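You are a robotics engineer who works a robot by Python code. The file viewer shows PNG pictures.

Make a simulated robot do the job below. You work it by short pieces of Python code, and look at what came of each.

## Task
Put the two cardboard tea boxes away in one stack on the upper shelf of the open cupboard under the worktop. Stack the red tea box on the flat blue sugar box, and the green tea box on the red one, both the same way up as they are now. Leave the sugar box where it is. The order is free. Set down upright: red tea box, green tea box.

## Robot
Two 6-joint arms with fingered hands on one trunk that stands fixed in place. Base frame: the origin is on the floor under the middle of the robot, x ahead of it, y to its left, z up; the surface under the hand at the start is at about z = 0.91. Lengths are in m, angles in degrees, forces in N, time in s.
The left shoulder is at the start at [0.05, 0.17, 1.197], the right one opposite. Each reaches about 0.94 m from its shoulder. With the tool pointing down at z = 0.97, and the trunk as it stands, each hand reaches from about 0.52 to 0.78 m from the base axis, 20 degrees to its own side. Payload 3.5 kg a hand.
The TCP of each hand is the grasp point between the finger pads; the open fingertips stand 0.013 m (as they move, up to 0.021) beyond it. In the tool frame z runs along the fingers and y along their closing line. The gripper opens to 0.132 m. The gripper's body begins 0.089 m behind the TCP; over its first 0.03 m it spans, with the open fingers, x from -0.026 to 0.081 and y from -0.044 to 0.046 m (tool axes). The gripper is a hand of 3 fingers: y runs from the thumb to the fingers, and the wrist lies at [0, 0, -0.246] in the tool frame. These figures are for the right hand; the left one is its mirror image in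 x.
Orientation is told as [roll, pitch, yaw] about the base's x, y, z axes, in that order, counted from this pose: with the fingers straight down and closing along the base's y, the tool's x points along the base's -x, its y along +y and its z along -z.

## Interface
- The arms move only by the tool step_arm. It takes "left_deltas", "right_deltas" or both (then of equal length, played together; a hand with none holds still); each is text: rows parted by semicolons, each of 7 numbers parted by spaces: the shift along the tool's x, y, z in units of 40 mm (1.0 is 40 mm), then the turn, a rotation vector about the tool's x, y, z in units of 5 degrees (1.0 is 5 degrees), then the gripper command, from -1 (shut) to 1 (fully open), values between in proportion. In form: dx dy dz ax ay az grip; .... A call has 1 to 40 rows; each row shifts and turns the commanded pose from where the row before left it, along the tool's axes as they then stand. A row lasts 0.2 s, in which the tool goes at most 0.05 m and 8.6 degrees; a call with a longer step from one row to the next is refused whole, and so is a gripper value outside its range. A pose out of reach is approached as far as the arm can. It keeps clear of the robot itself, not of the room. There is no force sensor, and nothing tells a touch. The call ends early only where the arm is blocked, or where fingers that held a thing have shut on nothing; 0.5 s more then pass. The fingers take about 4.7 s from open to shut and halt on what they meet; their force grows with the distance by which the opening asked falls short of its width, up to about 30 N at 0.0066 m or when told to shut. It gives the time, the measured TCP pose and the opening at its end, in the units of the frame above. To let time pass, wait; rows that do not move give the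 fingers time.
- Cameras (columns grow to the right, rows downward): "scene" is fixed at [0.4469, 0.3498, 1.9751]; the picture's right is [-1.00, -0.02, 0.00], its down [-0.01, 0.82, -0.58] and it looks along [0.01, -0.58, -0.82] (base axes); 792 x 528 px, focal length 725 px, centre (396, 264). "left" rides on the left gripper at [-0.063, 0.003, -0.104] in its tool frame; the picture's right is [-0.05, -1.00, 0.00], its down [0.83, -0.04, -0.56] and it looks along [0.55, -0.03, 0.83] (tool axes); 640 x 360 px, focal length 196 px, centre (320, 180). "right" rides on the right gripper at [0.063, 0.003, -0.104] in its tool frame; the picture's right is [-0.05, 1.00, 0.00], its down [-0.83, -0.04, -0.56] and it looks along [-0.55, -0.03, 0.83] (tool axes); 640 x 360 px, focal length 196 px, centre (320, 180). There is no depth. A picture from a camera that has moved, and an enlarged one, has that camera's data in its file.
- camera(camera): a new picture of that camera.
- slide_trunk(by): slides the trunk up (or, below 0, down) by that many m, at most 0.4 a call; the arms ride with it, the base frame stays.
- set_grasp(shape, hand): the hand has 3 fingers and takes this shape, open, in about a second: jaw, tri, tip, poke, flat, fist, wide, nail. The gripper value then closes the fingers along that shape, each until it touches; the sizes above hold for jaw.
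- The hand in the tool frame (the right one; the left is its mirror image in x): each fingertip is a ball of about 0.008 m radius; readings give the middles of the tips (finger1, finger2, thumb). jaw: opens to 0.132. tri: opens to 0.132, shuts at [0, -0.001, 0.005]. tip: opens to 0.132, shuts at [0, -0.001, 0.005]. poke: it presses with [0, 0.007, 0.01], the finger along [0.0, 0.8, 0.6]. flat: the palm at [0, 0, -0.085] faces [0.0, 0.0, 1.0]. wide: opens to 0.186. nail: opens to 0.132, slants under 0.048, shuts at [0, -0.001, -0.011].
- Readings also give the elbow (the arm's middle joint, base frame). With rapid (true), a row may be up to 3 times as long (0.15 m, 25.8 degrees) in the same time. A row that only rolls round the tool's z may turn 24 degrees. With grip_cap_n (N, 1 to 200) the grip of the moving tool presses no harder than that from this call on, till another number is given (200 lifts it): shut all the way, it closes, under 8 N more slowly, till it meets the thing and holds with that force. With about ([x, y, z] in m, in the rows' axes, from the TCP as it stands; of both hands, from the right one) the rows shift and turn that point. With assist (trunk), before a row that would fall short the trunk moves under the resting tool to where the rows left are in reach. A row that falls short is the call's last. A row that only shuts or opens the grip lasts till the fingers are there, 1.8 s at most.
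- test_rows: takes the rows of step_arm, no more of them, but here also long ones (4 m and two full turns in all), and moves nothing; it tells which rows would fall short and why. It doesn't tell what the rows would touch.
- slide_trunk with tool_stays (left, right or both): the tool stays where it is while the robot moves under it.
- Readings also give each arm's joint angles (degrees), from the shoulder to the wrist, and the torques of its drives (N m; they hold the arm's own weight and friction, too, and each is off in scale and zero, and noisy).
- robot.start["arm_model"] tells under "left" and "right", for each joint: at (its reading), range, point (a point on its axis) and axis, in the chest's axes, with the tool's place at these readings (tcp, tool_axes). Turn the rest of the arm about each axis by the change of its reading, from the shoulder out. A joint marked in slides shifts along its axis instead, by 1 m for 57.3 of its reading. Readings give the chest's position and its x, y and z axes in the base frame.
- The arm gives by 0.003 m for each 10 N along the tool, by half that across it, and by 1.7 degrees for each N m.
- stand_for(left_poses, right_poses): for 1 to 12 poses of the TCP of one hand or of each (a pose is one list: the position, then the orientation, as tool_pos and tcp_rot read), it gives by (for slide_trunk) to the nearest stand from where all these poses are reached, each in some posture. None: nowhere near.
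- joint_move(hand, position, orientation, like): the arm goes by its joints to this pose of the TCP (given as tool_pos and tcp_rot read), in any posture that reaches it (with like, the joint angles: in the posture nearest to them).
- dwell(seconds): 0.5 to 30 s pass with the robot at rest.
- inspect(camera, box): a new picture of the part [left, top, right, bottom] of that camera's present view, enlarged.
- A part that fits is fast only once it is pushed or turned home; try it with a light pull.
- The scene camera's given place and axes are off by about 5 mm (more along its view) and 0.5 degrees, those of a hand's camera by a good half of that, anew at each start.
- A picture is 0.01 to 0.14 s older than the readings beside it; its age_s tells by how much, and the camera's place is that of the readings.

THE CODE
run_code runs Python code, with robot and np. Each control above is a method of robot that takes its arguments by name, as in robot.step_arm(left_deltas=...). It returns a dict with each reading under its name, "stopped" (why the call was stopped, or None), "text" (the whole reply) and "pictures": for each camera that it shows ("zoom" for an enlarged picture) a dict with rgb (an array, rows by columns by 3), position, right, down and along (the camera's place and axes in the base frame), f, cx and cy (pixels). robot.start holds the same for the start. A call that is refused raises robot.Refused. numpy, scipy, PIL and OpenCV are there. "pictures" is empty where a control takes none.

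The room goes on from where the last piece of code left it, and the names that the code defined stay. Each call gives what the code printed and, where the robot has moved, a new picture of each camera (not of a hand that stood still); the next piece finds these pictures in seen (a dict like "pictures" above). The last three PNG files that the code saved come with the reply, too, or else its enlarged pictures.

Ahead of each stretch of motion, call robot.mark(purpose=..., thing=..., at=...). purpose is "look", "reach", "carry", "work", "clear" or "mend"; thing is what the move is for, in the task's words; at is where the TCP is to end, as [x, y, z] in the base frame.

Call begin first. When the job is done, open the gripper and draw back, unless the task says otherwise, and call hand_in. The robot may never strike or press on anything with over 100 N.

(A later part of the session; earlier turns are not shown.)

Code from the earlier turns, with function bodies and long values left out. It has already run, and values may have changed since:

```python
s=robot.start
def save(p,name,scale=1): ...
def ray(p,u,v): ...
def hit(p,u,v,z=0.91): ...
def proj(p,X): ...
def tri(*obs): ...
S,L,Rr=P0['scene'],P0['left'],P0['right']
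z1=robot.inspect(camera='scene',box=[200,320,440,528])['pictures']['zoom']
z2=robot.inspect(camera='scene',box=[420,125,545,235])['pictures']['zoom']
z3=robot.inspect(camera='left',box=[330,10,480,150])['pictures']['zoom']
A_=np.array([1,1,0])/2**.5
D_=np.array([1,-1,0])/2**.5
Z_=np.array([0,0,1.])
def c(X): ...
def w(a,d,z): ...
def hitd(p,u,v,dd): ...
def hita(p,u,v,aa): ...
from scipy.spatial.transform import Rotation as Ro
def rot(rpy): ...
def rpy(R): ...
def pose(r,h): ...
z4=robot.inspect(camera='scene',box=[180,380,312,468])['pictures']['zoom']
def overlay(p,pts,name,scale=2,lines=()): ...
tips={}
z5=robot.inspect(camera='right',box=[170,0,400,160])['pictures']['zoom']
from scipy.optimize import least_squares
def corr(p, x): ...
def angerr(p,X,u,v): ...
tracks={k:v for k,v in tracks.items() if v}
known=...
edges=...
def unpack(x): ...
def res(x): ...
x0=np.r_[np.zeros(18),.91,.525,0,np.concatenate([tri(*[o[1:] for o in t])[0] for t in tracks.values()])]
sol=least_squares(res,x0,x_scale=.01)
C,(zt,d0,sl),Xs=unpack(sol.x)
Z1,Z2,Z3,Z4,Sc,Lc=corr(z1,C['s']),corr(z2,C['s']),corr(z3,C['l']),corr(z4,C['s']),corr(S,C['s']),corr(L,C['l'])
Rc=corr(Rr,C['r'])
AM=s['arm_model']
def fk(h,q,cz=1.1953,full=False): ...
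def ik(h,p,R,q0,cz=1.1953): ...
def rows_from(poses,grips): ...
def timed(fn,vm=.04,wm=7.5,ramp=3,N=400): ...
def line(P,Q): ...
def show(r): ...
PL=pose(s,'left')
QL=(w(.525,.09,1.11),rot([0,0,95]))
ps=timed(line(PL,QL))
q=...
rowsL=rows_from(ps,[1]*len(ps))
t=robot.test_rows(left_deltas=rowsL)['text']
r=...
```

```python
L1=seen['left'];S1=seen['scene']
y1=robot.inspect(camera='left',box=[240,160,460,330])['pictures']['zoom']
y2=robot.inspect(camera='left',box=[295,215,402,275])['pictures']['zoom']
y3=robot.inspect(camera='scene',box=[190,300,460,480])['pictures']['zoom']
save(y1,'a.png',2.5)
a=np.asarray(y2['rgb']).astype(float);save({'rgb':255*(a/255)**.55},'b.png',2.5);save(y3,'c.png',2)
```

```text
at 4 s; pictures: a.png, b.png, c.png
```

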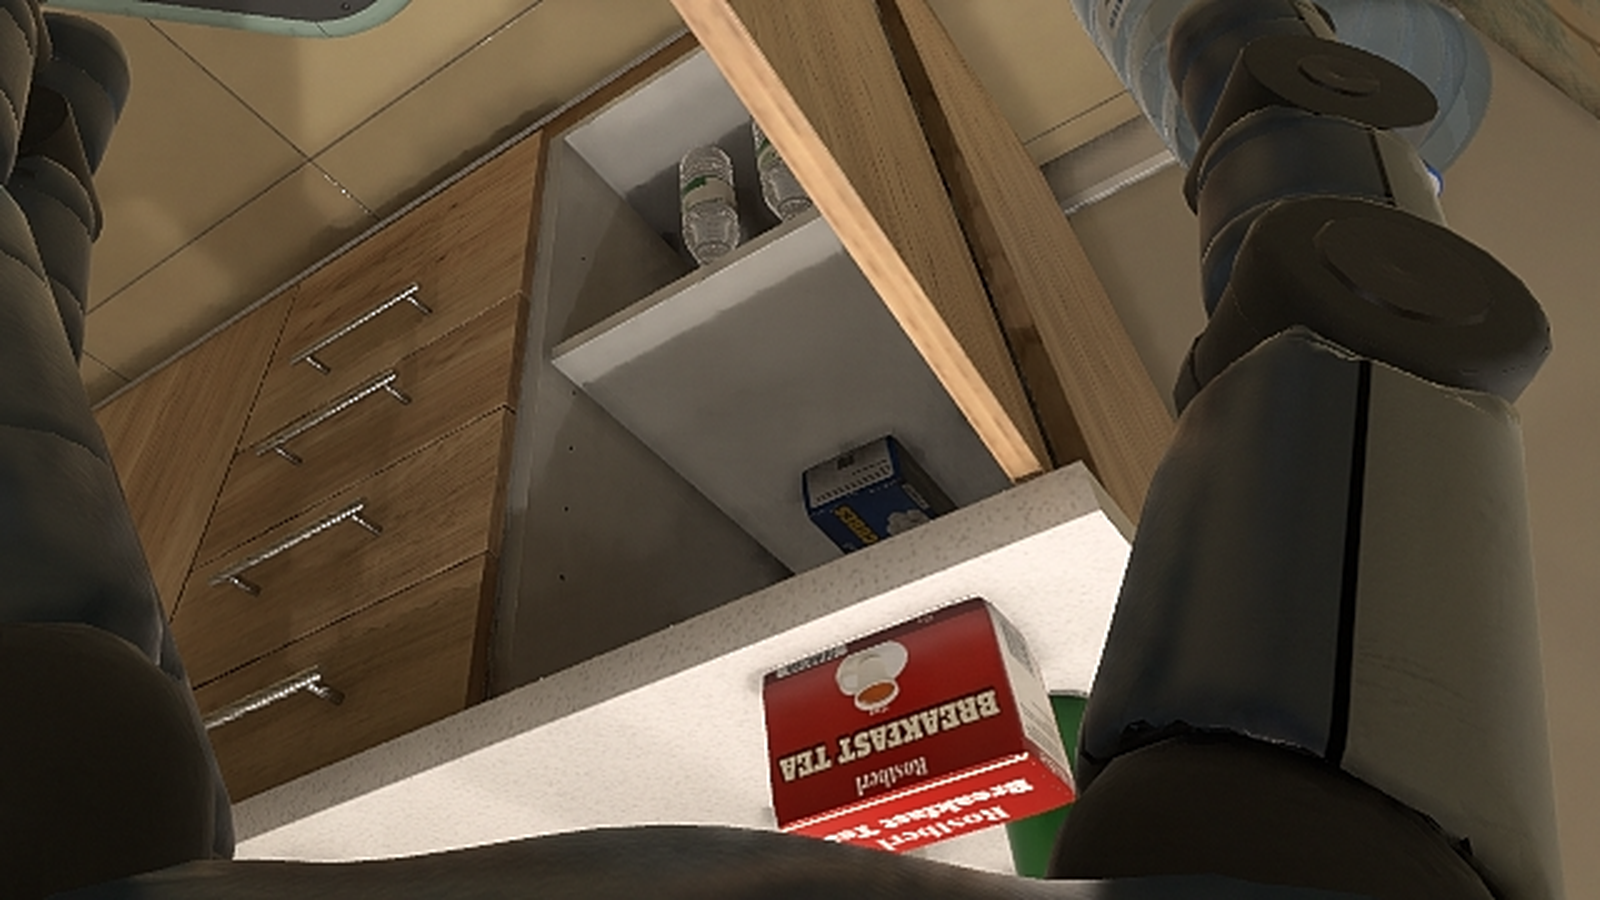

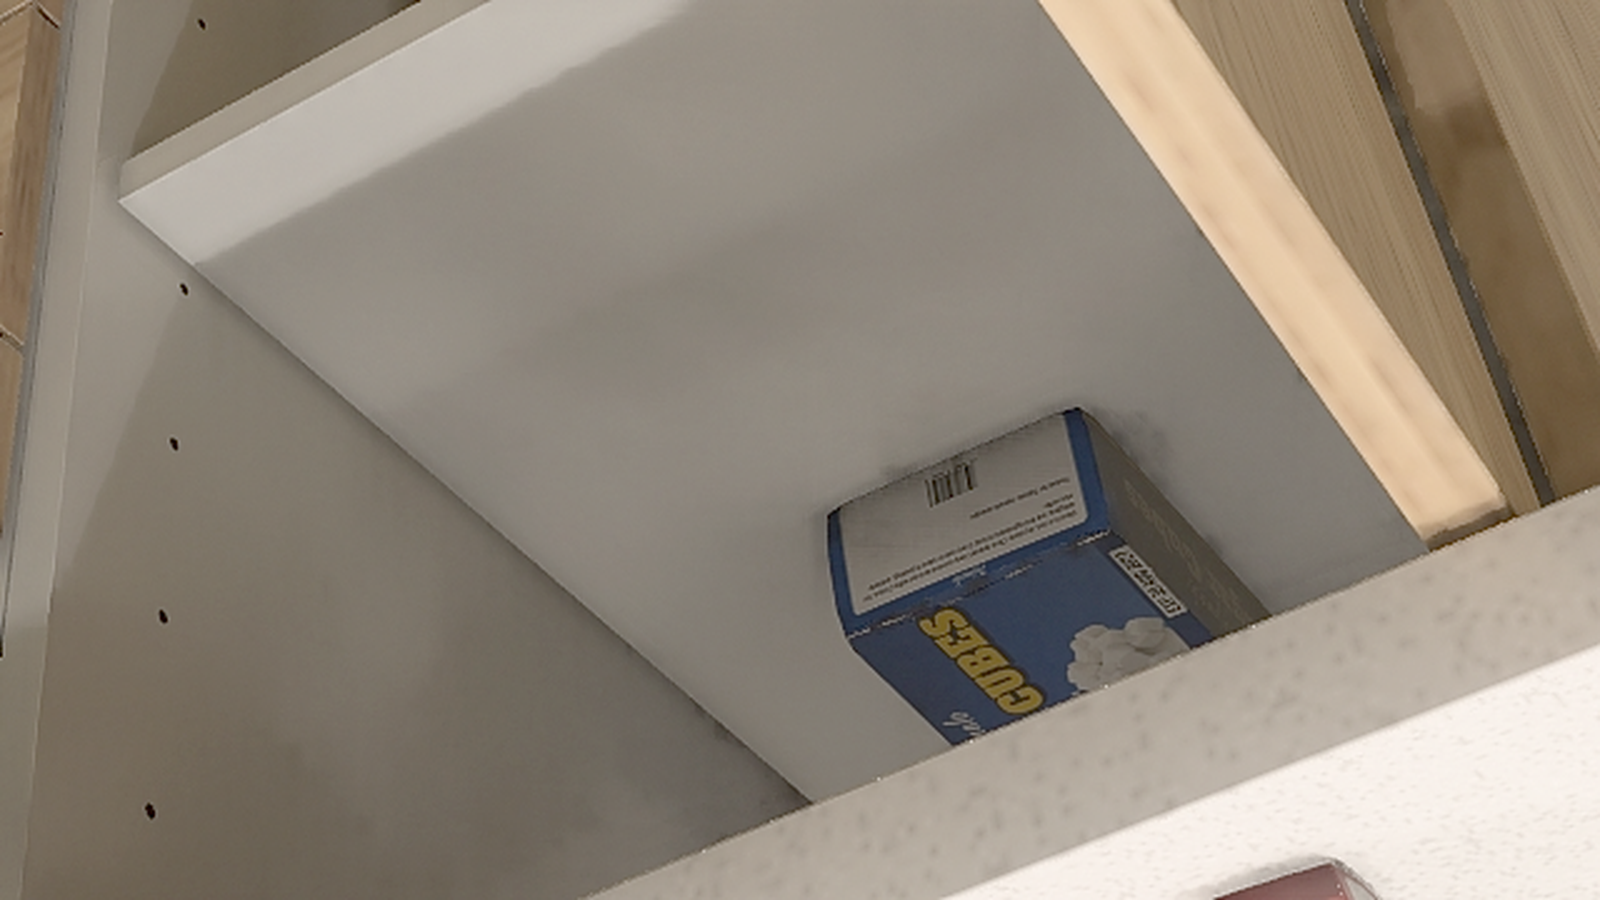

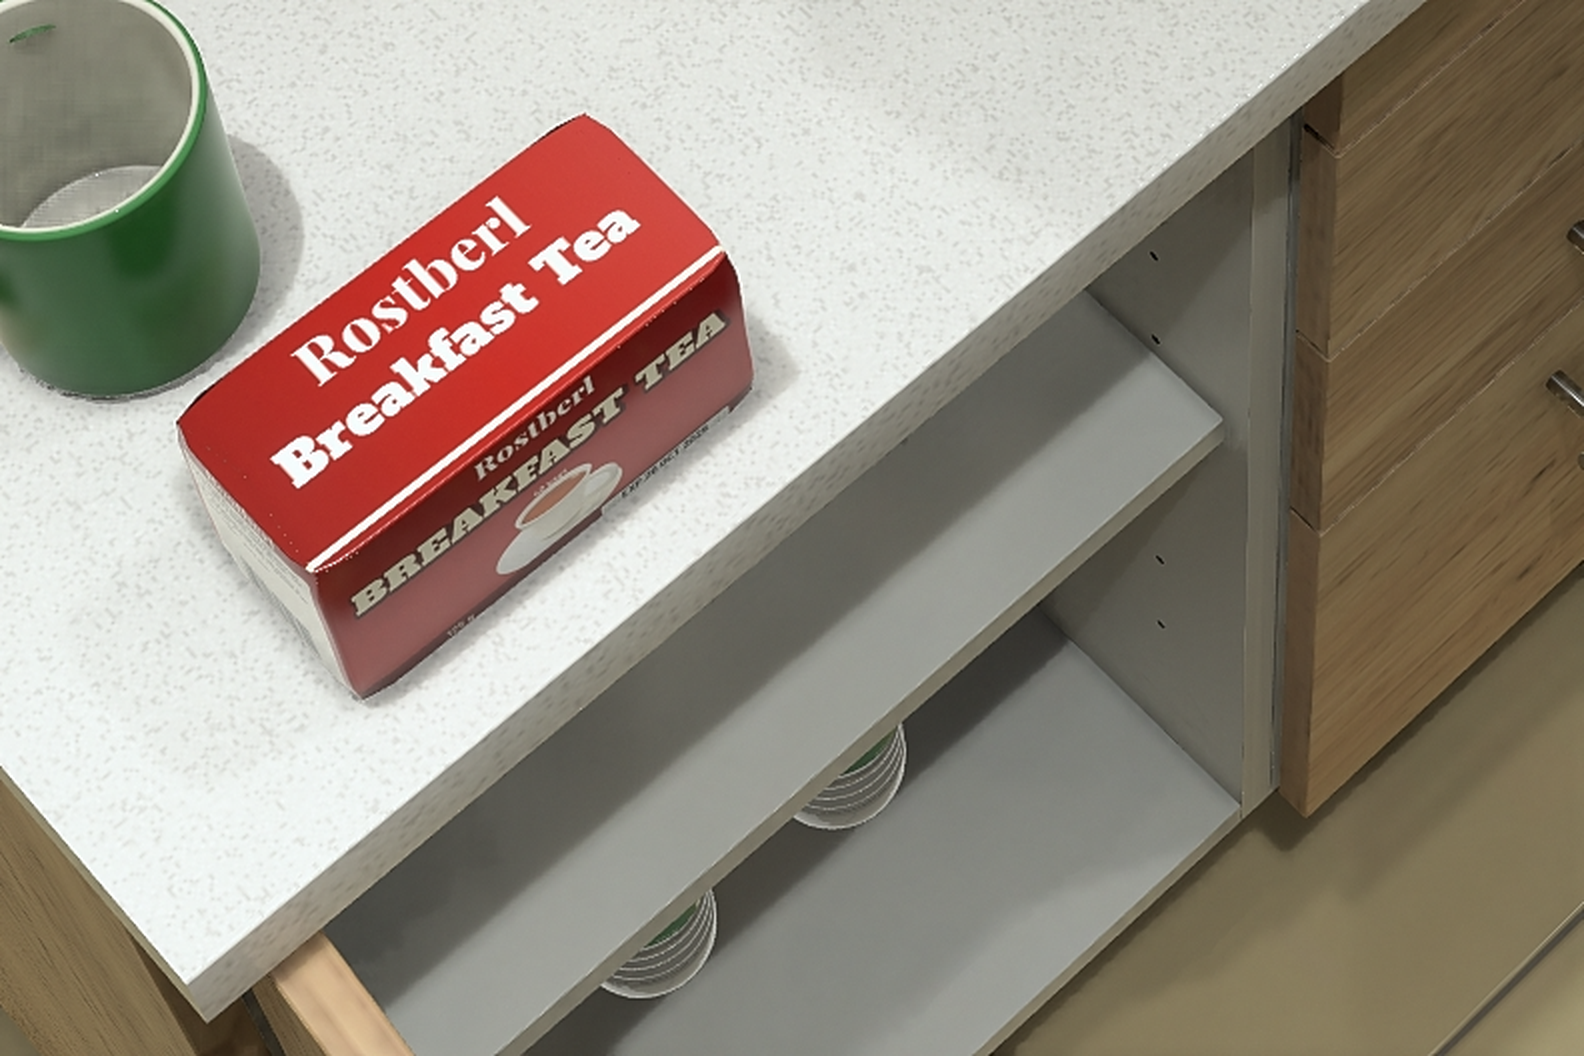

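```python
def o(k,p,u,v,sc=1): return (k,p,u/sc,v/sc)
tracks['corner']+=[o('l',y1,1101,510,2.5),o('s',y3,191,986,2)]
tracks['corner_lo']=[o('l',y1,1083,461,2.5),o('s',y3,208,1022,2)]
tracks['shelf']=[o('l',y2,119,201,2.5),o('s',y3,1222,419,2)]
tracks['hole1']=[o('l',y2,184,289,2.5),o('s',y3,1156,340,2)]
tracks['hole2']=[o('l',y2,174,443,2.5),o('s',y3,1154,256,2)]
tracks['hole0']=[o('l',y2,201,24,2.5),o('s',y3,1159,559,2)]
tracks['bottom']=[o('l',y1,564,138,2.5),o('s',y3,1239,805,2)]
tracks['drawer']=[o('l',y1,542,128,2.5),o('s',y3,1307,817,2)]
tracks['rc']+=[o('l',y1,1026,750,2.5),o('s',y3,312,573,2)]
tracks['rc2']=[o('l',z3,341,324),o('l',y1,779,829,2.5),o('s',y3,725,252,2)]
tracks['rc3']=[o('l',z3,327,45),o('l',y1,1075,799,2.5),o('s',y3,178,425,2)]
tracks['rc4']=[o('l',z3,434,260),o('s',y3,585,114,2)]
tracks['rb']=[o('l',z3,197,137),o('l',y1,982,597,2.5),o('s',y3,361,698,2)]
tracks['rb2']=[o('l',y1,764,674,2.5),o('s',y3,752,388,2)]
edges+=[o('l',y1,240,842,2.5),o('s',y3,1365,0,2)]
x0=np.r_[np.zeros(18),.91,.525,0,np.concatenate([tri(*[o_[1:] for o_ in t])[0] for t in tracks.values()])]
sol=least_squares(res,x0,x_scale=.01,loss='soft_l1',f_scale=2);C,(zt,d0,sl),Xs=unpack(sol.x)
print(sol.cost,zt,d0,sl);[print(k,v[:3],np.degrees(v[3:])) for k,v in C.items()]
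for (n,t),X in zip(tracks.items(),Xs): print(n,c(X),[np.round(np.linalg.norm(angerr(corr(p,C[k]),X,u,v))*1000,1) for k,p,u,v in t])
XT=dict(zip(tracks,Xs));zs=XT['shelf'][2]
Y2=corr(y2,C['l']);Y1=corr(y1,C['l']);Y3=corr(y3,C['s']);Sc=corr(S,C['s']);Z2=corr(z2,C['s'])
print('shelf side',c(hit(Y2,812/2.5,803/2.5,zs)),'front',c(hit(Y2,490/2.5,0,zs)),c(hit(Y3,497/2,1055/2,zs)))
b1=hit(Y2,828/2.5,513/2.5,zs);b2=hit(Y2,1080/2.5,406/2.5,zs);b3=hit(Y2,1272/2.5,617/2.5,zs)
print('sugar bottom',c(b1),c(b2),c(b3))
t1=hitd(Y2,847/2.5,636/2.5,c(b1)[1]);t2=hitd(Y2,1113/2.5,533/2.5,c(b2)[1]);print('top',c(t1),c(t2),c(hit(Y2,952/2.5,743/2.5,t1[2])),c(hit(Y2,1218/2.5,638/2.5,t2[2])))
print('green bottom',[c(hit(Z2,*q,zt)) for q in [(218,392),(331,471),(553,291)]])
for h in (.075,): print(h,[c(hit(Z2,*q,z=h+zt)) for q in [(229,262),(347,345),(576,160),(460,82)]])
for n,u,v,h in [('gmug',209,346,0),('gmug rim',198,317,.085),('wmug',263,268,0),('wmug handle',297,266,.05),('glass',319,206,0),('glass rim',315,174,.1),('bowl',438,113,.06),('bowl edge',468,133,.06),('jug',185,215,0),('jug handle',228,180,.12)]: print(n,c(hit(Sc,u,v,zt+h)))
L1c=corr(L1,C['l'])
print('door',[c(hit(L1c,u,v,.872)) for u,v in [(308,135),(316,131)]],c(hit(Y2,1425/2.5,540/2.5,.872)),c(hit(Y2,1503/2.5,503/2.5,.872)))
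```

```text
21.629705094881512 0.9072586732196776 0.5278005461018741 0.001283558446299818
s [-0.0001 -0.0055  0.0097] [ 0.3607  0.273  -0.1094]
l [-0.0009  0.0008 -0.0026] [-0.1764  0.2574  0.0662]
r [-0.0011 -0.0025 -0.0018] [ 0.349  -0.1121 -0.0254]
corner [0.4745 0.5281 0.9072] [np.float64(0.6), np.float64(0.5), np.float64(0.1), np.float64(1.1)]
spoon [-0.0922  0.6148  0.9089] [np.float64(0.2), np.float64(0.7), np.float64(4.8)]
spoon2 [-0.071   0.7521  0.9155] [np.float64(0.4), np.float64(0.3), np.float64(6.2)]
gy [-0.1361  0.6467  0.9839] [np.float64(0.0), np.float64(0.1)]
gf [-0.1369  0.589   0.9821] [np.float64(1.0), np.float64(0.7), np.float64(12.0)]
rc [0.3951 0.559  0.9843] [np.float64(0.5), np.float64(2.1), np.float64(1.3), np.float64(0.6)]
corner_lo [0.4747 0.528  0.8796] [np.float64(1.7), np.float64(0.4)]
shelf [0.0336 0.5984 0.5232] [np.float64(0.0), np.float64(0.0)]
hole1 [0.0333 0.6351 0.5362] [np.float64(0.1), np.float64(0.1)]
hole2 [0.0326 0.6361 0.5989] [np.float64(0.0), np.float64(0.0)]
hole0 [0.0715 0.5922 0.4666] [np.float64(0.4), np.float64(0.6)]
bottom [0.0327 0.5847 0.168 ] [np.float64(0.1), np.float64(0.0)]
drawer [0.0092 0.5653 0.1483] [np.float64(1.3), np.float64(0.2)]
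rc2 [0.2609 0.5571 0.9855] [np.float64(0.5), np.float64(1.3), np.float64(0.3)]
rc3 [0.3941 0.6182 0.984 ] [np.float64(0.9), np.float64(2.2), np.float64(1.1)]
rc4 [0.2601 0.6169 0.9844] [np.float64(0.3), np.float64(0.2)]
rb [0.3946 0.5561 0.9117] [np.float64(2.5), np.float64(3.1), np.float64(1.4)]
rb2 [0.2602 0.5572 0.9079] [np.float64(0.1), np.float64(0.0)]
shelf side [0.0329 1.0449 0.5232] front [0.19   0.5977 0.5232] [0.3827 0.5972 0.5232]
sugar bottom [0.1381 0.888  0.5232] [0.2438 0.8904 0.5232] [0.2417 1.0453 0.5232]
top [0.1382 0.888  0.5752] [0.2445 0.8904 0.5773] [0.1349 0.9675 0.5752] [0.2455 0.9662 0.5773]
green bottom [array([-0.1359,  0.6479,  0.9073]), array([-0.1387,  0.5895,  0.9073]), array([-0.2729,  0.5905,  0.9073])]
0.075 [array([-0.1366,  0.6491,  0.9823]), array([-0.1383,  0.59  ,  0.9823]), array([-0.2728,  0.5922,  0.9823]), array([-0.272 ,  0.6516,  0.9823])]
gmug [0.3663 0.7119 0.9073]
gmug rim [0.3635 0.7156 0.9923]
wmug [0.2034 0.7754 0.9073]
wmug handle [0.1755 0.7056 0.9573]
glass [0.0369 0.8161 0.9073]
glass rim [0.0425 0.8081 1.0073]
bowl [-0.2622  0.7939  0.9673]
bowl edge [-0.264   0.7143  0.9673]
jug [0.2337 0.9743 0.9073]
jug handle [0.1713 0.8867 1.0273]
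door [array([0.4653, 0.1299, 0.872 ]), array([0.4816, 0.1327, 0.872 ])] [0.437  0.5334 0.872 ] [0.4534 0.532  0.872 ]
at 4 s; pictures: none, as the robot has not moved
```

```python
def armlines(h,q,cz,hw=.04,hh=.045):
    p,R,pts=fk(h,q,cz,True);sh,wr=pts[1],pts[5];u=(wr-sh)/np.linalg.norm(wr-sh)
    l=np.cross(Z_,u);l/=np.linalg.norm(l);up=np.cross(u,l);Ls=[(sh,wr),(wr,p)]
    e=wr-u*.12
    cs=[l*hw+up*hh,l*hw-up*hh,-l*hw-up*hh,-l*hw+up*hh]
    for i,k in enumerate(cs): Ls+=[(sh+k,e+k),(e+k,e+cs[(i+1)%4])]
    Ls.append((sh+up*.07,e+up*.07))
    for sgn in(-1,1):
        cc=[wr+sgn*.04*l+.04*(np.cos(t)*u+np.sin(t)*up) for t in np.linspace(0,2*np.pi,25)]
        Ls+=list(zip(cc[:-1],cc[1:]))
    return Ls
overlay(Sc,[],'a.png',2,armlines('left',s['left_joint angles'],1.1953)+armlines('right',s['right_joint angles'],1.1953))
def TR(psi,tilt):
    # right tool, camera on top; psi 0 = into the cupboard, +90 = along the edge to the left
    hz=np.sin(np.radians(psi))*A_+np.cos(np.radians(psi))*D_;t=np.radians(tilt)
    z=hz*np.cos(t)-Z_*np.sin(t);x=hz*np.sin(t)+Z_*np.cos(t);return np.array([x,np.cross(z,x),z]).T
for n,p,R,q0,cz in [('red',w(.308,.588,.95),TR(90,15),[25,70,0,4,-80,-70,0],1.195),('redb',w(.308,.588,.95),TR(90,15),[25,70,0,4,80,-70,0],1.195),
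  ('desc',w(.325,.41,1.0),TR(0,15),[-40,70,0,1,-90,80,0],1.195),('place',w(.191,.955,.62),TR(0,15),[20,80,0,12,-90,30,0],.795),
  ('green',w(-.185,.62,.95),TR(-90,15),[30,90,0,4,-100,100,0],1.0),('place2',w(.191,.955,.695),TR(0,15),[20,80,0,12,-90,30,0],.70)]:
    print(n,ik('right',p,R,q0,cz).round(1))
```

```text
red [ 25.2  68.4   0.    4.2  82.5 -66.5 -17.3]
redb [ 25.2  68.4   0.    4.2  82.5 -66.5 -17.3]
desc [ -42.8   72.3    0.     0.6 -256.3   83.5   16.6]
place [  18.8   79.9    0.    12.3 -256.4   26.    -7.8]
green [  28.4   91.6    0.     3.7 -254.8  106.4    2.7]
place2 [  18.8   95.4    0.    11.9 -231.5   33.   -36.2]
at 4 s; pictures: a.png
```

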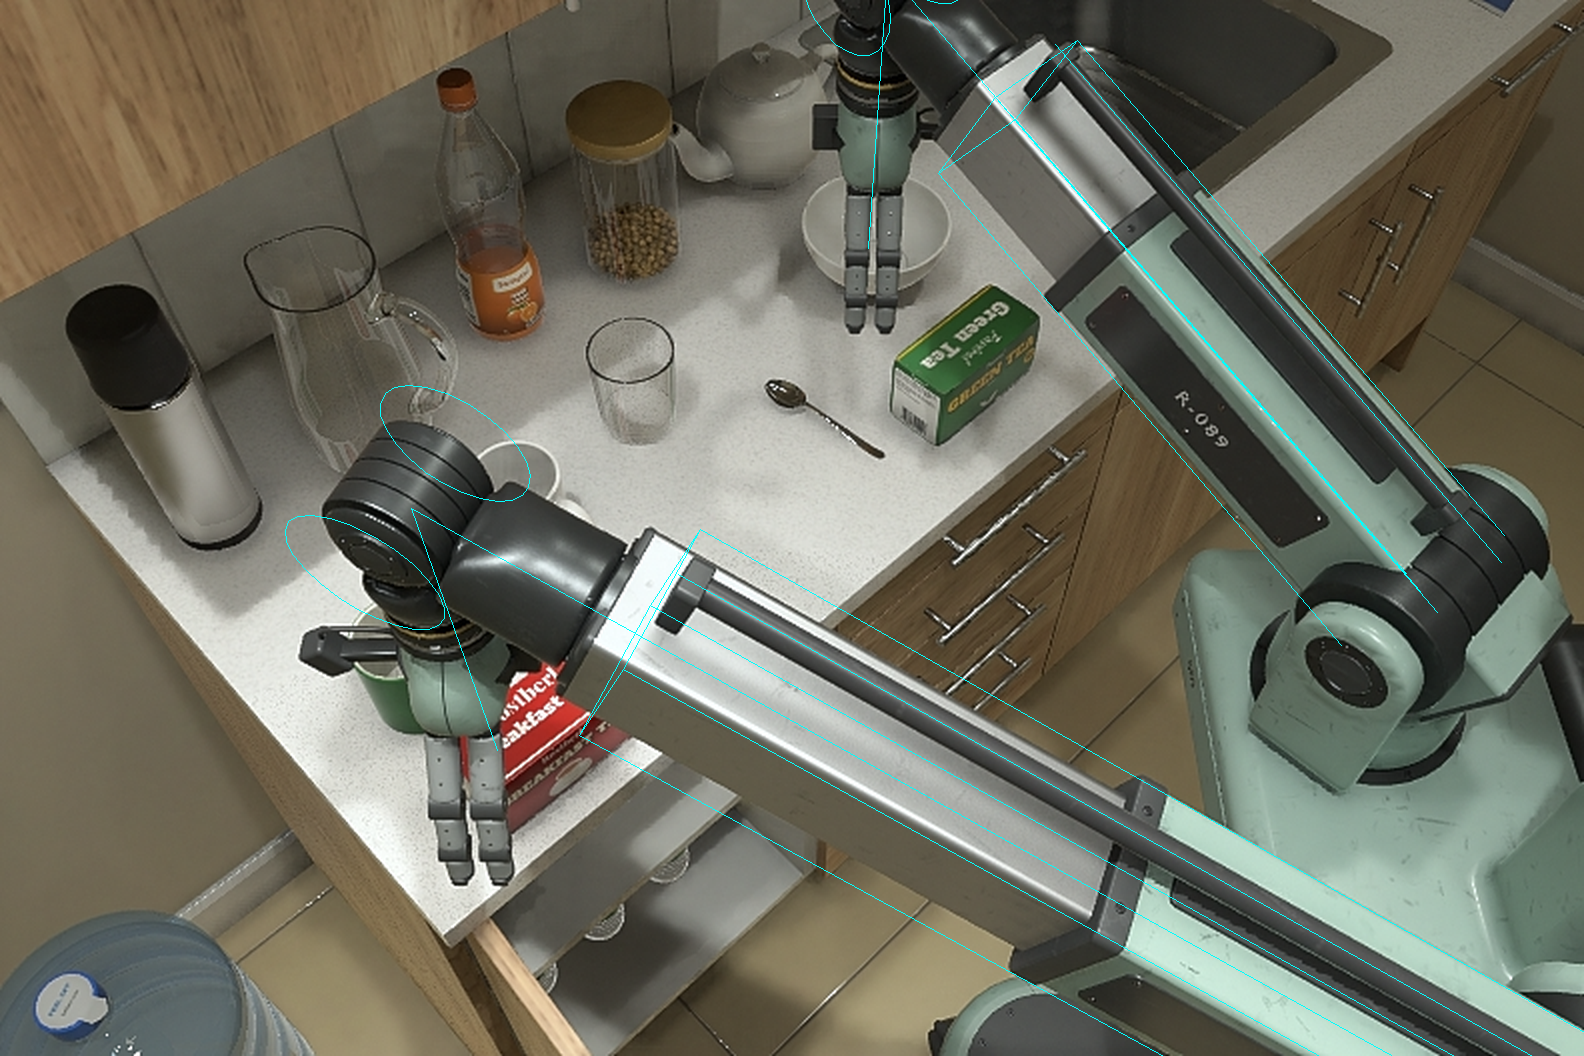

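```python
def jpath(h,P,q0,Q,q1,cz):
    # joint-space sweep, blended so that it starts and ends exactly at P and Q
    q0=np.array(q0,float);q1=np.array(q1,float)
    f0=fk(h,q0,cz);f1=fk(h,q1,cz)
    e0=P[0]-f0[0];e1=Q[0]-f1[0];r0=Ro.from_matrix(f0[1].T@P[1]).as_rotvec();r1=Ro.from_matrix(f1[1].T@Q[1]).as_rotvec()
    def fn(u):
        p,R=fk(h,q0+(q1-q0)*u,cz);return p+e0*(1-u)+e1*u,Ro.from_matrix(R).as_matrix()@Ro.from_rotvec(r0*(1-u)+r1*u).as_matrix()
    return fn
def eased(fn,n,ramp=3):
    k=np.arange(n);v=np.minimum(1,np.minimum((k+.7)/ramp,(n-k-.3)/ramp));return [fn(u) for u in np.r_[0,np.cumsum(v)]/v.sum()]
def G(wd): return 2*wd/.132-1
def trace(h,ps,q,cz):
    for p,R in ps:
        q=ik(h,p,R,q,cz);print('tcp',c(p).round(3),'wr',c(p-.246*R[:,2]).round(3),'z',c(R[:,2]).round(2),'y_z %.2f'%R[2,1],q.round(0))
    return q
cz=r['chest position'][2]
RL=TR(-14,55);QL2=(w(.535,-.28,1.267)+.246*RL[:,2],RL)
qL2=ik('left',*QL2,[70,100,0,1,30,-100,140],cz);print(qL2)
TILT=17
PRE=(w(.225,.588,.98),TR(90,TILT));qP=ik('right',*PRE,[30,70,0,3,80,-70,-17],cz);print(qP)
fR=jpath('right',pose(r,'right'),r['right_joint angles'],PRE,qP,cz);psR=timed(fR)
psL=eased(jpath('left',pose(r,'left'),r['left_joint angles'],QL2,qL2,cz),len(psR)-1)
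trace('right',psR,r['right_joint angles'],cz);trace('left',psL[::3],r['left_joint angles'],cz)
n=len(psR)-1
rowsR=rows_from(psR,[G(.10)]*n);rowsL=rows_from(psL,[1]*n)
print(n,robot.test_rows(left_deltas=rowsL,right_deltas=rowsR)['text'])
```

```text
[  72.3033   99.6482    0.        0.7679   30.0475 -120.6733  149.4335]
[ 35.2047  71.8836   0.       2.3357  76.4612 -75.8059 -14.9289]
tcp [-0.078  0.638  1.164] wr [-0.078  0.638  1.41 ] z [-0. -0. -1.] y_z 0.00 [  44.  114.    0.    6.    0. -114. -134.]
tcp [-0.072  0.639  1.158] wr [-0.077  0.64   1.404] z [ 0.02 -0.   -1.  ] y_z 0.02 [  44.  113.    0.    6.    1. -114. -132.]
tcp [-0.057  0.641  1.144] wr [-0.074  0.643  1.389] z [ 0.07 -0.01 -1.  ] y_z 0.06 [  44.  112.    0.    6.    4. -112. -128.]
tcp [-0.035  0.643  1.123] wr [-0.069  0.647  1.367] z [ 0.14 -0.02 -0.99] y_z 0.13 [  43.  109.    0.    6.    9. -110. -121.]
tcp [-0.01   0.643  1.103] wr [-0.064  0.65   1.343] z [ 0.22 -0.03 -0.98] y_z 0.21 [  43.  107.    0.    6.   13. -107. -113.]
tcp [0.013 0.641 1.086] wr [-0.06   0.652  1.321] z [ 0.29 -0.04 -0.95] y_z 0.29 [  42.  104.    0.    5.   18. -105. -106.]
tcp [0.034 0.639 1.071] wr [-0.055  0.653  1.299] z [ 0.36 -0.06 -0.93] y_z 0.36 [  42.  102.    0.    5.   22. -103. -100.]
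tcp [0.055 0.635 1.058] wr [-0.051  0.653  1.279] z [ 0.43 -0.07 -0.9 ] y_z 0.44 [  41.  100.    0.    5.   26. -101.  -93.]
tcp [0.074 0.632 1.046] wr [-0.047  0.652  1.259] z [ 0.49 -0.08 -0.87] y_z 0.50 [ 41.  97.   0.   5.  30. -99. -87.]
tcp [0.092 0.627 1.036] wr [-0.043  0.65   1.24 ] z [ 0.55 -0.09 -0.83] y_z 0.55 [ 40.  95.   0.   4.  34. -97. -81.]
tcp [0.109 0.623 1.028] wr [-0.04   0.648  1.222] z [ 0.61 -0.1  -0.79] y_z 0.59 [ 40.  93.   0.   4.  38. -95. -75.]
tcp [0.125 0.619 1.021] wr [-0.036  0.645  1.205] z [ 0.65 -0.11 -0.75] y_z 0.61 [ 39.  91.   0.   4.  42. -93. -70.]
tcp [0.139 0.614 1.015] wr [-0.033  0.642  1.188] z [ 0.7  -0.11 -0.71] y_z 0.62 [ 39.  89.   0.   4.  45. -92. -64.]
tcp [0.153 0.61  1.009] wr [-0.03   0.638  1.172] z [ 0.74 -0.11 -0.66] y_z 0.62 [ 38.  87.   0.   4.  49. -90. -59.]
tcp [0.165 0.606 1.005] wr [-0.027  0.633  1.156] z [ 0.78 -0.11 -0.62] y_z 0.59 [ 38.  85.   0.   4.  52. -88. -53.]
tcp [0.176 0.603 1.001] wr [-0.024  0.629  1.141] z [ 0.81 -0.11 -0.57] y_z 0.56 [ 38.  84.   0.   3.  55. -86. -48.]
tcp [0.186 0.599 0.997] wr [-0.022  0.623  1.126] z [ 0.84 -0.1  -0.53] y_z 0.50 [ 37.  82.   0.   3.  59. -85. -43.]
tcp [0.195 0.597 0.994] wr [-0.019  0.618  1.112] z [ 0.87 -0.09 -0.48] y_z 0.44 [ 37.  80.   0.   3.  62. -83. -38.]
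tcp [0.203 0.594 0.991] wr [-0.017  0.612  1.099] z [ 0.9  -0.07 -0.44] y_z 0.36 [ 37.  78.   0.   3.  65. -82. -33.]
tcp [0.21  0.592 0.988] wr [-0.015  0.606  1.085] z [ 0.92 -0.06 -0.4 ] y_z 0.27 [ 36.  76.   0.   3.  68. -80. -28.]
tcp [0.217 0.59  0.985] wr [-0.013  0.6    1.073] z [ 0.93 -0.04 -0.36] y_z 0.18 [ 36.  75.   0.   3.  71. -78. -23.]
tcp [0.221 0.589 0.982] wr [-0.012  0.594  1.062] z [ 0.95 -0.02 -0.32] y_z 0.09 [ 35.  73.   0.   2.  74. -77. -19.]
tcp [0.224 0.588 0.981] wr [-0.011  0.59   1.055] z [ 0.95 -0.01 -0.3 ] y_z 0.03 [ 35.  72.   0.   2.  76. -76. -16.]
tcp [0.225 0.588 0.98 ] wr [-0.01   0.588  1.052] z [ 0.96 -0.   -0.29] y_z -0.00 [ 35.  72.   0.   2.  76. -76. -15.]
tcp [0.526 0.089 1.11 ] wr [0.527 0.088 1.356] z [-0.  0. -1.] y_z 0.00 [  20.  111.    0.    1.    0. -112.  165.]
tcp [0.529 0.067 1.103] wr [0.541 0.061 1.348] z [-0.05  0.03 -1.  ] y_z 0.02 [  24.  111.    0.    1.    3. -112.  164.]
tcp [0.532 0.031 1.092] wr [0.56  0.009 1.336] z [-0.11  0.09 -0.99] y_z 0.04 [  32.  109.    0.    1.    7. -114.  161.]
tcp [ 0.532 -0.005  1.083] wr [ 0.572 -0.046  1.323] z [-0.16  0.17 -0.97] y_z 0.06 [  40.  107.    0.    1.   11. -115.  159.]
tcp [ 0.529 -0.04   1.076] wr [ 0.576 -0.102  1.309] z [-0.19  0.25 -0.95] y_z 0.06 [  47.  105.    0.    1.   16. -116.  157.]
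tcp [ 0.523 -0.073  1.071] wr [ 0.572 -0.159  1.296] z [-0.2   0.35 -0.92] y_z 0.05 [  55.  104.    0.    1.   20. -118.  155.]
tcp [ 0.514 -0.105  1.068] wr [ 0.56  -0.214  1.283] z [-0.19  0.44 -0.88] y_z 0.03 [  63.  102.    0.    1.   25. -119.  152.]
tcp [ 0.504 -0.135  1.066] wr [ 0.541 -0.266  1.271] z [-0.15  0.53 -0.83] y_z 0.01 [  70.  100.    0.    1.   29. -120.  150.]
23 left hand would fall short: row 12, 14, 16, 18, 20, 22 (row 12: joint 5 at its end (1 is at the shoulder); short by 0.011 m and 2.0 degrees; no clear posture reaches the last pose from here; with assist the robot looks for a place from which the rows are in reach)
left fingertips at the last pose, as now bent (base frame): [[0.187, 0.423, 1.055], [0.197, 0.406, 1.069], [0.319, 0.492, 1.063]]
right fingertips at the last pose, as now bent (base frame): [[0.633, -0.303, 0.991], [0.628, -0.308, 0.969], [0.525, -0.201, 0.98]]
at 4 s; pictures: scene
```

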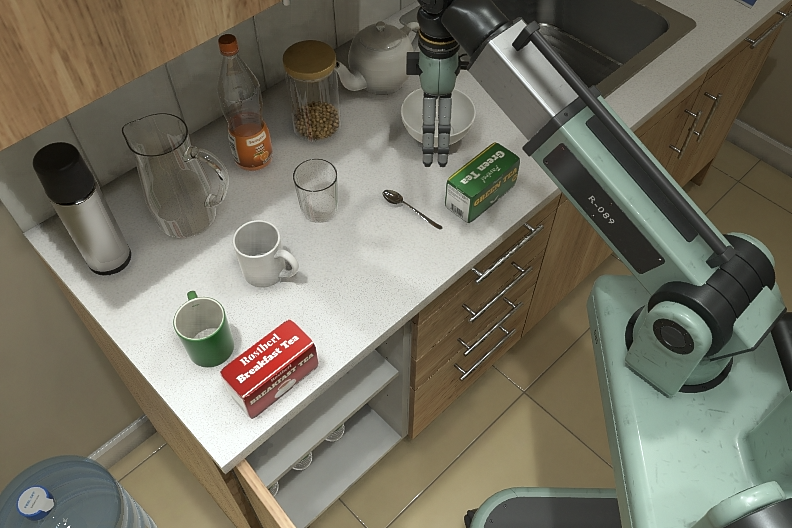

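```python
RL=TR(0,55);QL2=(w(.535,-.28,1.24)+.246*RL[:,2],RL)
qL2=ik('left',*QL2,[70,100,0,1,30,-100,140],cz);print(qL2,c(QL2[0]))
psL=eased(jpath('left',pose(r,'left'),r['left_joint angles'],QL2,qL2,cz),n)
rowsL=rows_from(psL,[1]*n)
t=robot.test_rows(left_deltas=rowsL,right_deltas=rowsR)['text'];print(t)
if t.startswith('every row'):
    robot.mark(purpose='reach',thing='red tea box',at=PRE[0].round(3).tolist())
    r=robot.step_arm(left_deltas=rowsL,right_deltas=rowsR);show(r);print(r['right_fingertips'])
```

```text
[  72.31     96.0979    0.        0.5551   32.919  -110.3824  160.4771] [ 0.535  -0.1389  1.0385]
every row is in reach
left fingertips at the last pose, as now bent (base frame): [[0.223, 0.429, 1.028], [0.237, 0.415, 1.042], [0.335, 0.528, 1.037]]
right fingertips at the last pose, as now bent (base frame): [[0.633, -0.303, 0.991], [0.628, -0.308, 0.969], [0.525, -0.201, 0.98]]
stopped None t 8.9 chest [-0.0004, -0.0, 1.1962]
left [ 0.5354 -0.138   1.0377] [-0.5, 34.9, 134.4] 0.1319 [72.0, 95.8, 0.0, 0.4, 32.9, -109.9, 160.1] [0.33, 8.16, -0.56, 3.73, 0.55, -0.54, -0.09]
right [0.2253 0.5882 0.9801] [0.3, 73.0, -134.7] 0.0989 [35.2, 72.0, 0.0, 2.4, 76.3, -76.0, -14.9] [-1.16, 8.54, 0.23, -7.18, 0.87, -0.23, 0.14]
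[[0.0124, 0.0584, 0.0042], [-0.0122, 0.0581, 0.0047], [-0.0001, -0.0589, 0.0034]]
at 9 s; pictures: scene, right, left
```

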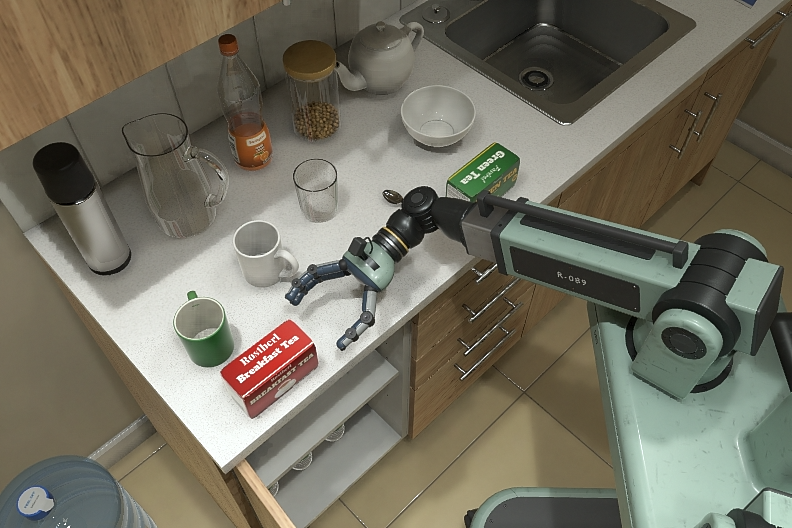

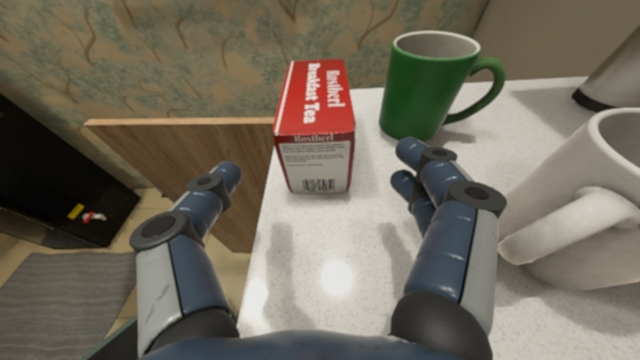

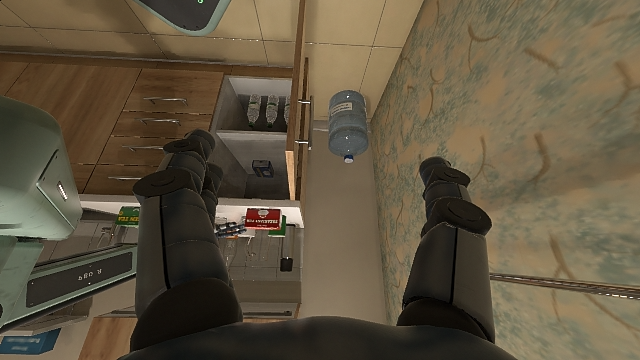

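```python
def boxl(ctr,dims,R=None):
    R=np.array([A_,D_,Z_]).T if R is None else R
    import itertools
    V={k:ctr+R@(np.array(k)*np.array(dims)/2) for k in itertools.product((-1,1),repeat=3)}
    return [(V[a],V[b]) for a in V for b in V if a<b and sum(x!=y for x,y in zip(a,b))==1]
def gam(p,g=.55): q=dict(p);q['rgb']=255*(np.asarray(p['rgb'])/255.)**g;return q
R2=seen['right'];L2=seen['left']
u1=robot.inspect(camera='right',box=[180,45,460,205])['pictures']['zoom']
overlay(corr(u1,C['r']),[],'a.png',2,boxl(w(.3275,.5878,.9458),[.1345,.0595,.077]))
u2=robot.inspect(camera='left',box=[200,122,310,206])['pictures']['zoom']
u3=robot.inspect(camera='left',box=[210,140,317,200])['pictures']['zoom']
sug=boxl(w(.191,.974,.5497),[.106,.17,.053])
overlay(gam(corr(u2,C['l'])),[XT['shelf'],XT['corner_lo'],XT['hole1'],XT['hole2']],'b.png',2.5,sug)
save(gam(u3),'c.png',2.5)
```

```text
at 9 s; pictures: a.png, b.png, c.png
```

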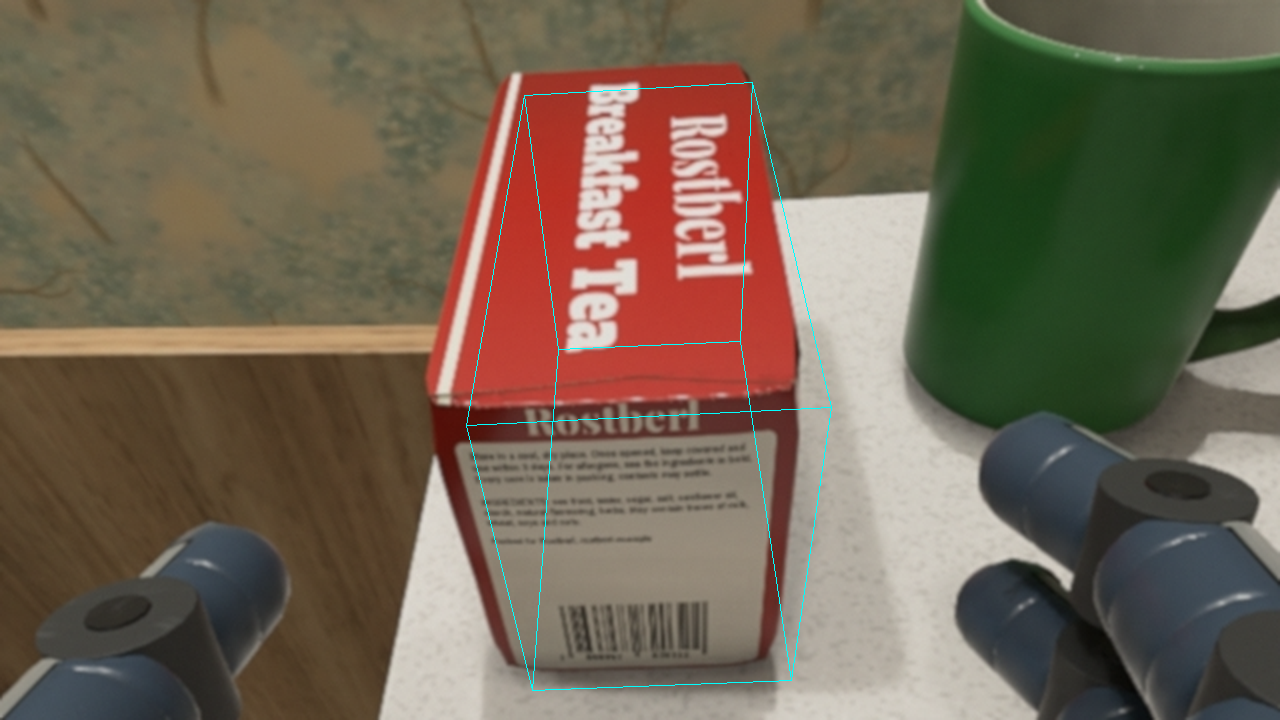

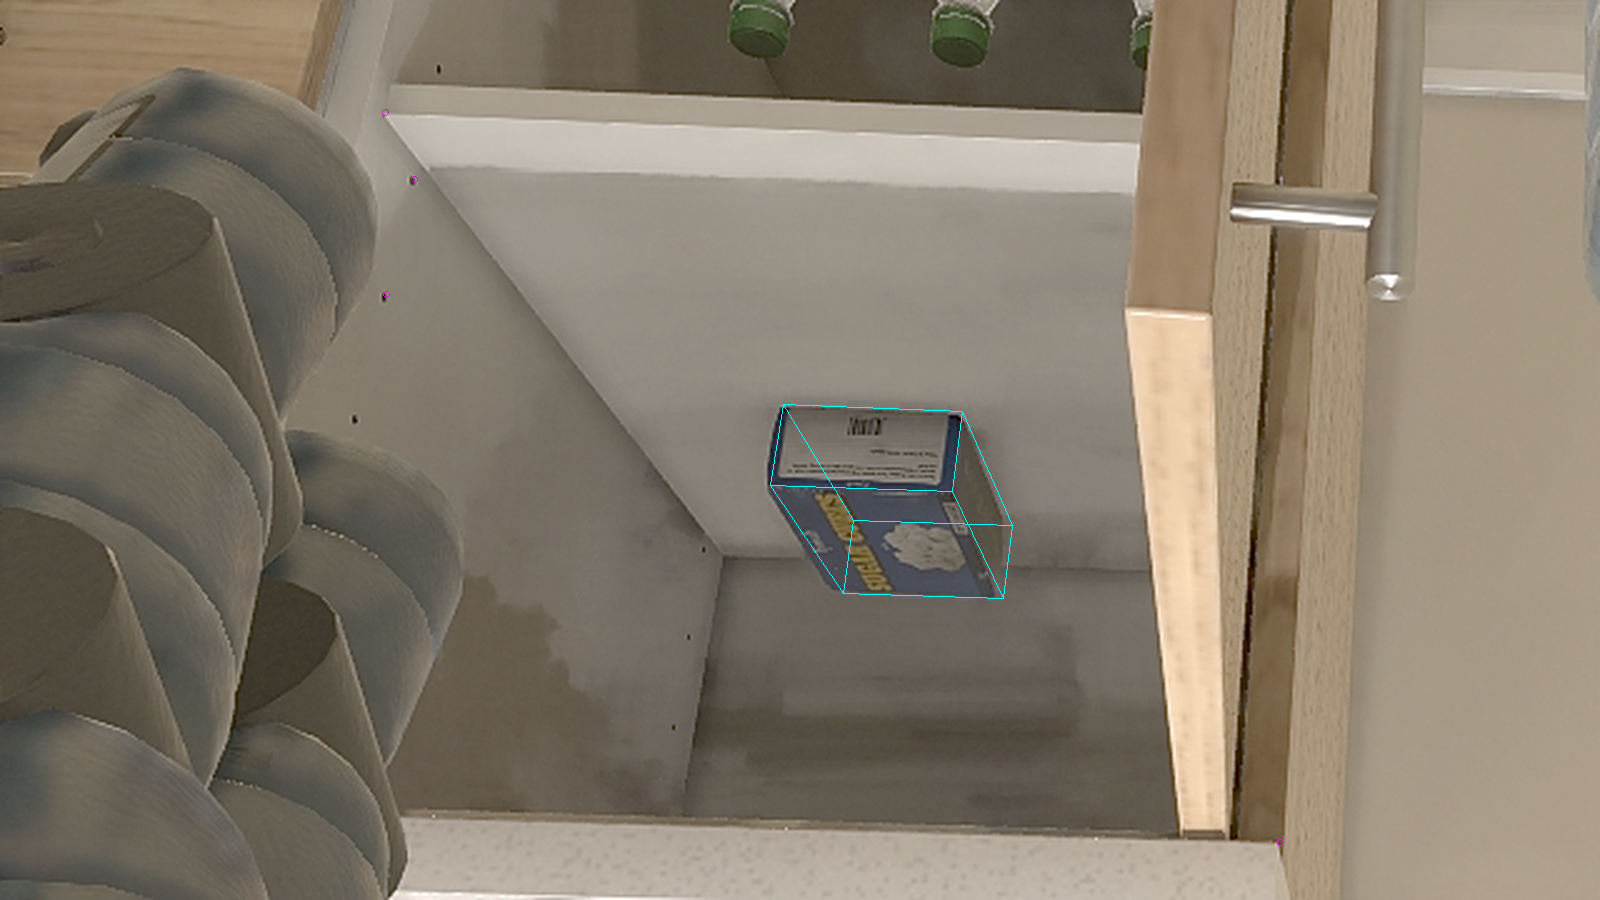

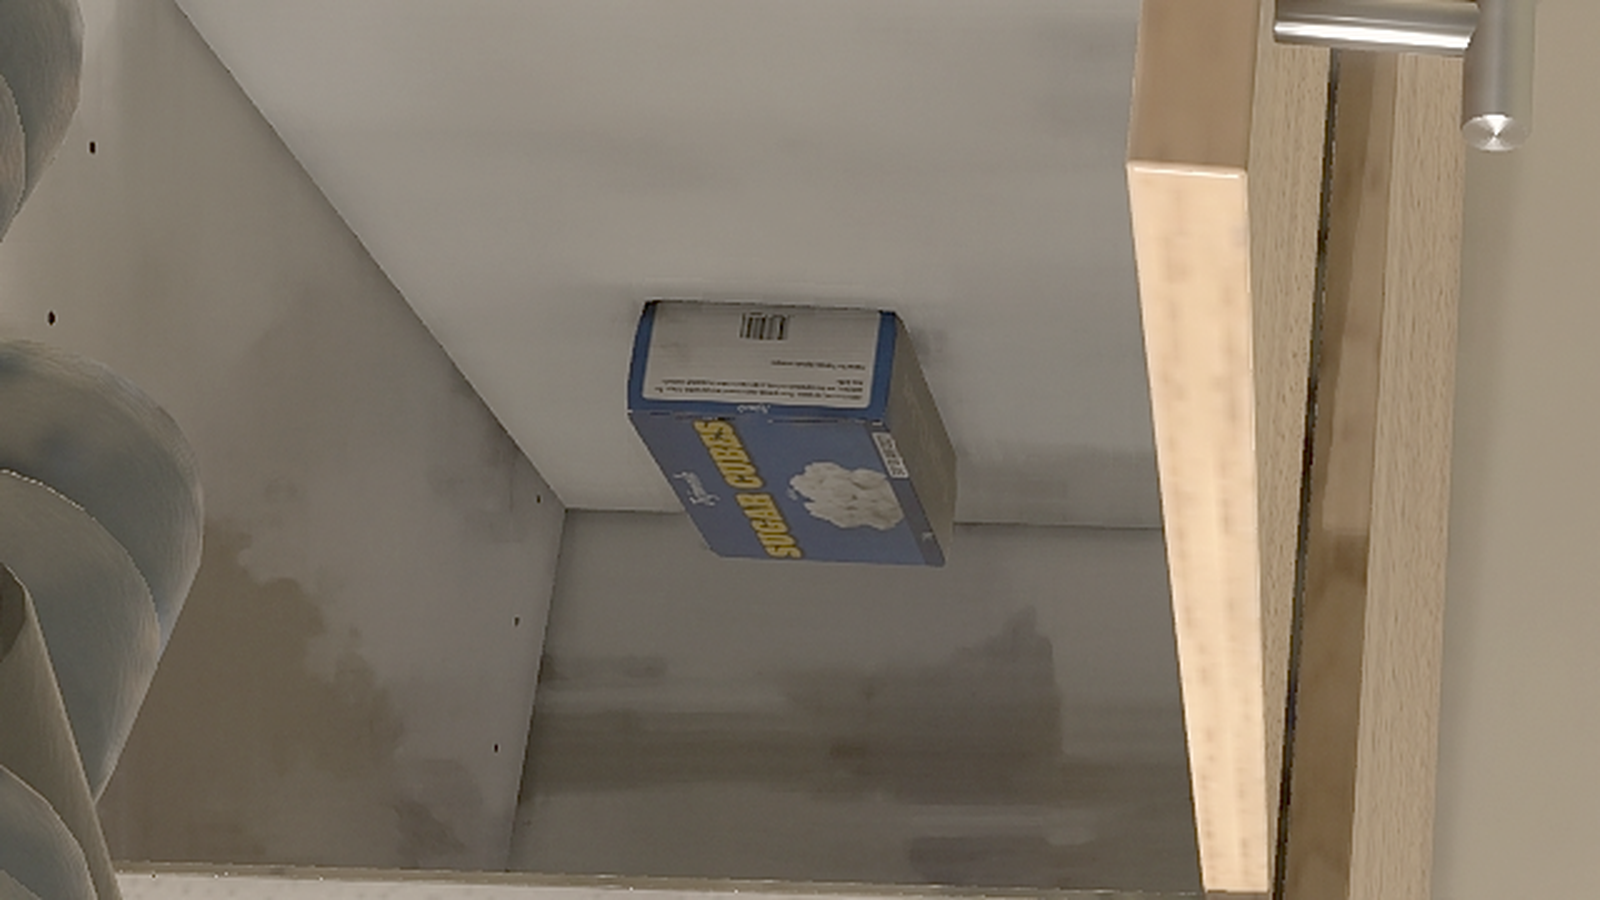

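```python
tracks.pop('hole0',None)
tracks['gf']=tracks['gf'][:2]
tracks['rc']+=[o('r',u1,504,74,2)];tracks['rc3']+=[o('r',u1,742,63,2)];tracks['rc2']+=[o('r',u1,428,403,2)];tracks['rc4']+=[o('r',u1,796,387,2)]
tracks['rb2']+=[o('r',u1,505,668,2)]
tracks['shelf']+=[o('l',u2,384,113,2.5)];tracks['hole1']+=[o('l',u2,412,181,2.5)];tracks['hole2']+=[o('l',u2,384,298,2.5)];tracks['corner_lo']+=[o('l',u2,1282,842,2.5)]
tracks['s1']=[o('l',y2,828,513,2.5),o('l',u3,645,299,2.5)];tracks['s2']=[o('l',y2,1080,406,2.5),o('l',u3,897,311,2.5)]
tracks['s3']=[o('l',y2,847,636,2.5),o('l',u3,629,412,2.5)];tracks['s4']=[o('l',y2,1113,533,2.5),o('l',u3,886,424,2.5)]
p,R=pose(r,'right');tp=[p+R@np.array(t) for t in r['right_fingertips']]
known2=[('r',u1,tp[0],1038/2,468/2),('r',u1,tp[1],1008/2,610/2),('r',u1,tp[2],232/2,582/2)]
print([proj(u1,X)*2 for X in tp])
res0=res
def res2(x):
    C,(zt,d0,sl),Xs=unpack(x);e=[];X=dict(zip(tracks,Xs))
    for k,p,Xk,u,v in known2: e+=list(angerr(corr(p,C[k]),Xk,u,v)/.008)
    e+=[(X['s1'][2]-X['shelf'][2])/.001,(X['s2'][2]-X['shelf'][2])/.001,(X['rb2'][2]-zt)/.001]
    e+=list((X['s3']-X['s1'])[:2]/.001)+list((X['s4']-X['s2'])[:2]/.001)
    return np.r_[res0(x),e]
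x0=np.r_[np.zeros(18),.91,.525,0,np.concatenate([tri(*[o_[1:] for o_ in t])[0] for t in tracks.values()])]
sol=least_squares(res2,x0,x_scale=.01,loss='soft_l1',f_scale=2);C,(zt,d0,sl),Xs=unpack(sol.x)
print(sol.cost,zt,d0,sl);[print(k,v[:3],np.degrees(v[3:])) for k,v in C.items()]
for (n,t),X in zip(tracks.items(),Xs): print(n,c(X),[round(float(np.linalg.norm(angerr(corr(p,C[k]),X,u,v))*1000),1) for k,p,u,v in t])
XT=dict(zip(tracks,Xs))
U3=corr(u3,C['l']);print('far',c(hit(U3,720/2.5,557/2.5,XT['s3'][2])),c(hit(U3,945/2.5,567/2.5,XT['s4'][2])),'back',c(hit(U3,566/2.5,508/2.5,XT['shelf'][2])),'top rail',c(hitd(U3,600/2.5,873/2.5,.585)))
```

```text
[array([1080.3823,  459.0502]), array([1039.5775,  610.0107]), array([238.6075, 579.4939])]
30.534722313494928 0.910647574275186 0.5271204793733876 0.0011988858087294916
s [ 0.0005 -0.0041  0.0102] [ 0.4628  0.2341 -0.0761]
l [-0.0015  0.0016 -0.0039] [-0.2744  0.311   0.1034]
r [ 0.0041 -0.0005 -0.0033] [ 0.232  -0.3402 -0.0708]
corner [0.4742 0.5275 0.9105] [0.7, 0.8, 0.4, 1.0]
spoon [-0.0887  0.6131  0.9144] [0.3, 0.4, 5.9]
spoon2 [-0.0678  0.7497  0.9208] [0.1, 0.6, 5.7]
gy [-0.1319  0.644   0.9905] [0.2, 0.3]
gf [-0.1325  0.5871  0.9905] [0.6, 0.7]
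rc [0.3952 0.5579 0.9878] [1.4, 2.8, 2.2, 0.7, 2.6]
corner_lo [0.4747 0.528  0.8819] [1.2, 0.7, 0.8]
shelf [0.034  0.5983 0.5271] [0.1, 0.3, 0.8]
hole1 [0.0332 0.6355 0.5393] [0.2, 0.2, 0.3]
hole2 [0.0331 0.6358 0.6029] [0.1, 0.2, 0.4]
bottom [0.0328 0.586  0.1718] [0.0, 0.0]
drawer [0.0094 0.5667 0.1521] [1.2, 0.2]
rc2 [0.2602 0.5567 0.9866] [0.8, 3.5, 1.0, 1.4]
rc3 [0.3941 0.6177 0.9872] [1.3, 2.5, 1.5, 5.5]
rc4 [0.26   0.6164 0.9863] [0.5, 0.3, 0.1]
rb [0.3945 0.5555 0.9148] [2.5, 3.0, 1.5]
rb2 [0.2607 0.5564 0.9111] [0.8, 0.2, 0.4]
s1 [0.1378 0.8881 0.5273] [0.2, 0.5]
s2 [0.2438 0.8908 0.5272] [0.3, 0.3]
s3 [0.138  0.888  0.5798] [0.5, 0.6]
s4 [0.2442 0.891  0.5807] [0.1, 0.5]
far [0.134  1.0545 0.5798] [0.2399 1.0553 0.5807] back [0.0317 1.1287 0.5271] top rail [0.2548 0.585  0.863 ]
at 9 s; pictures: none, as the robot has not moved
```

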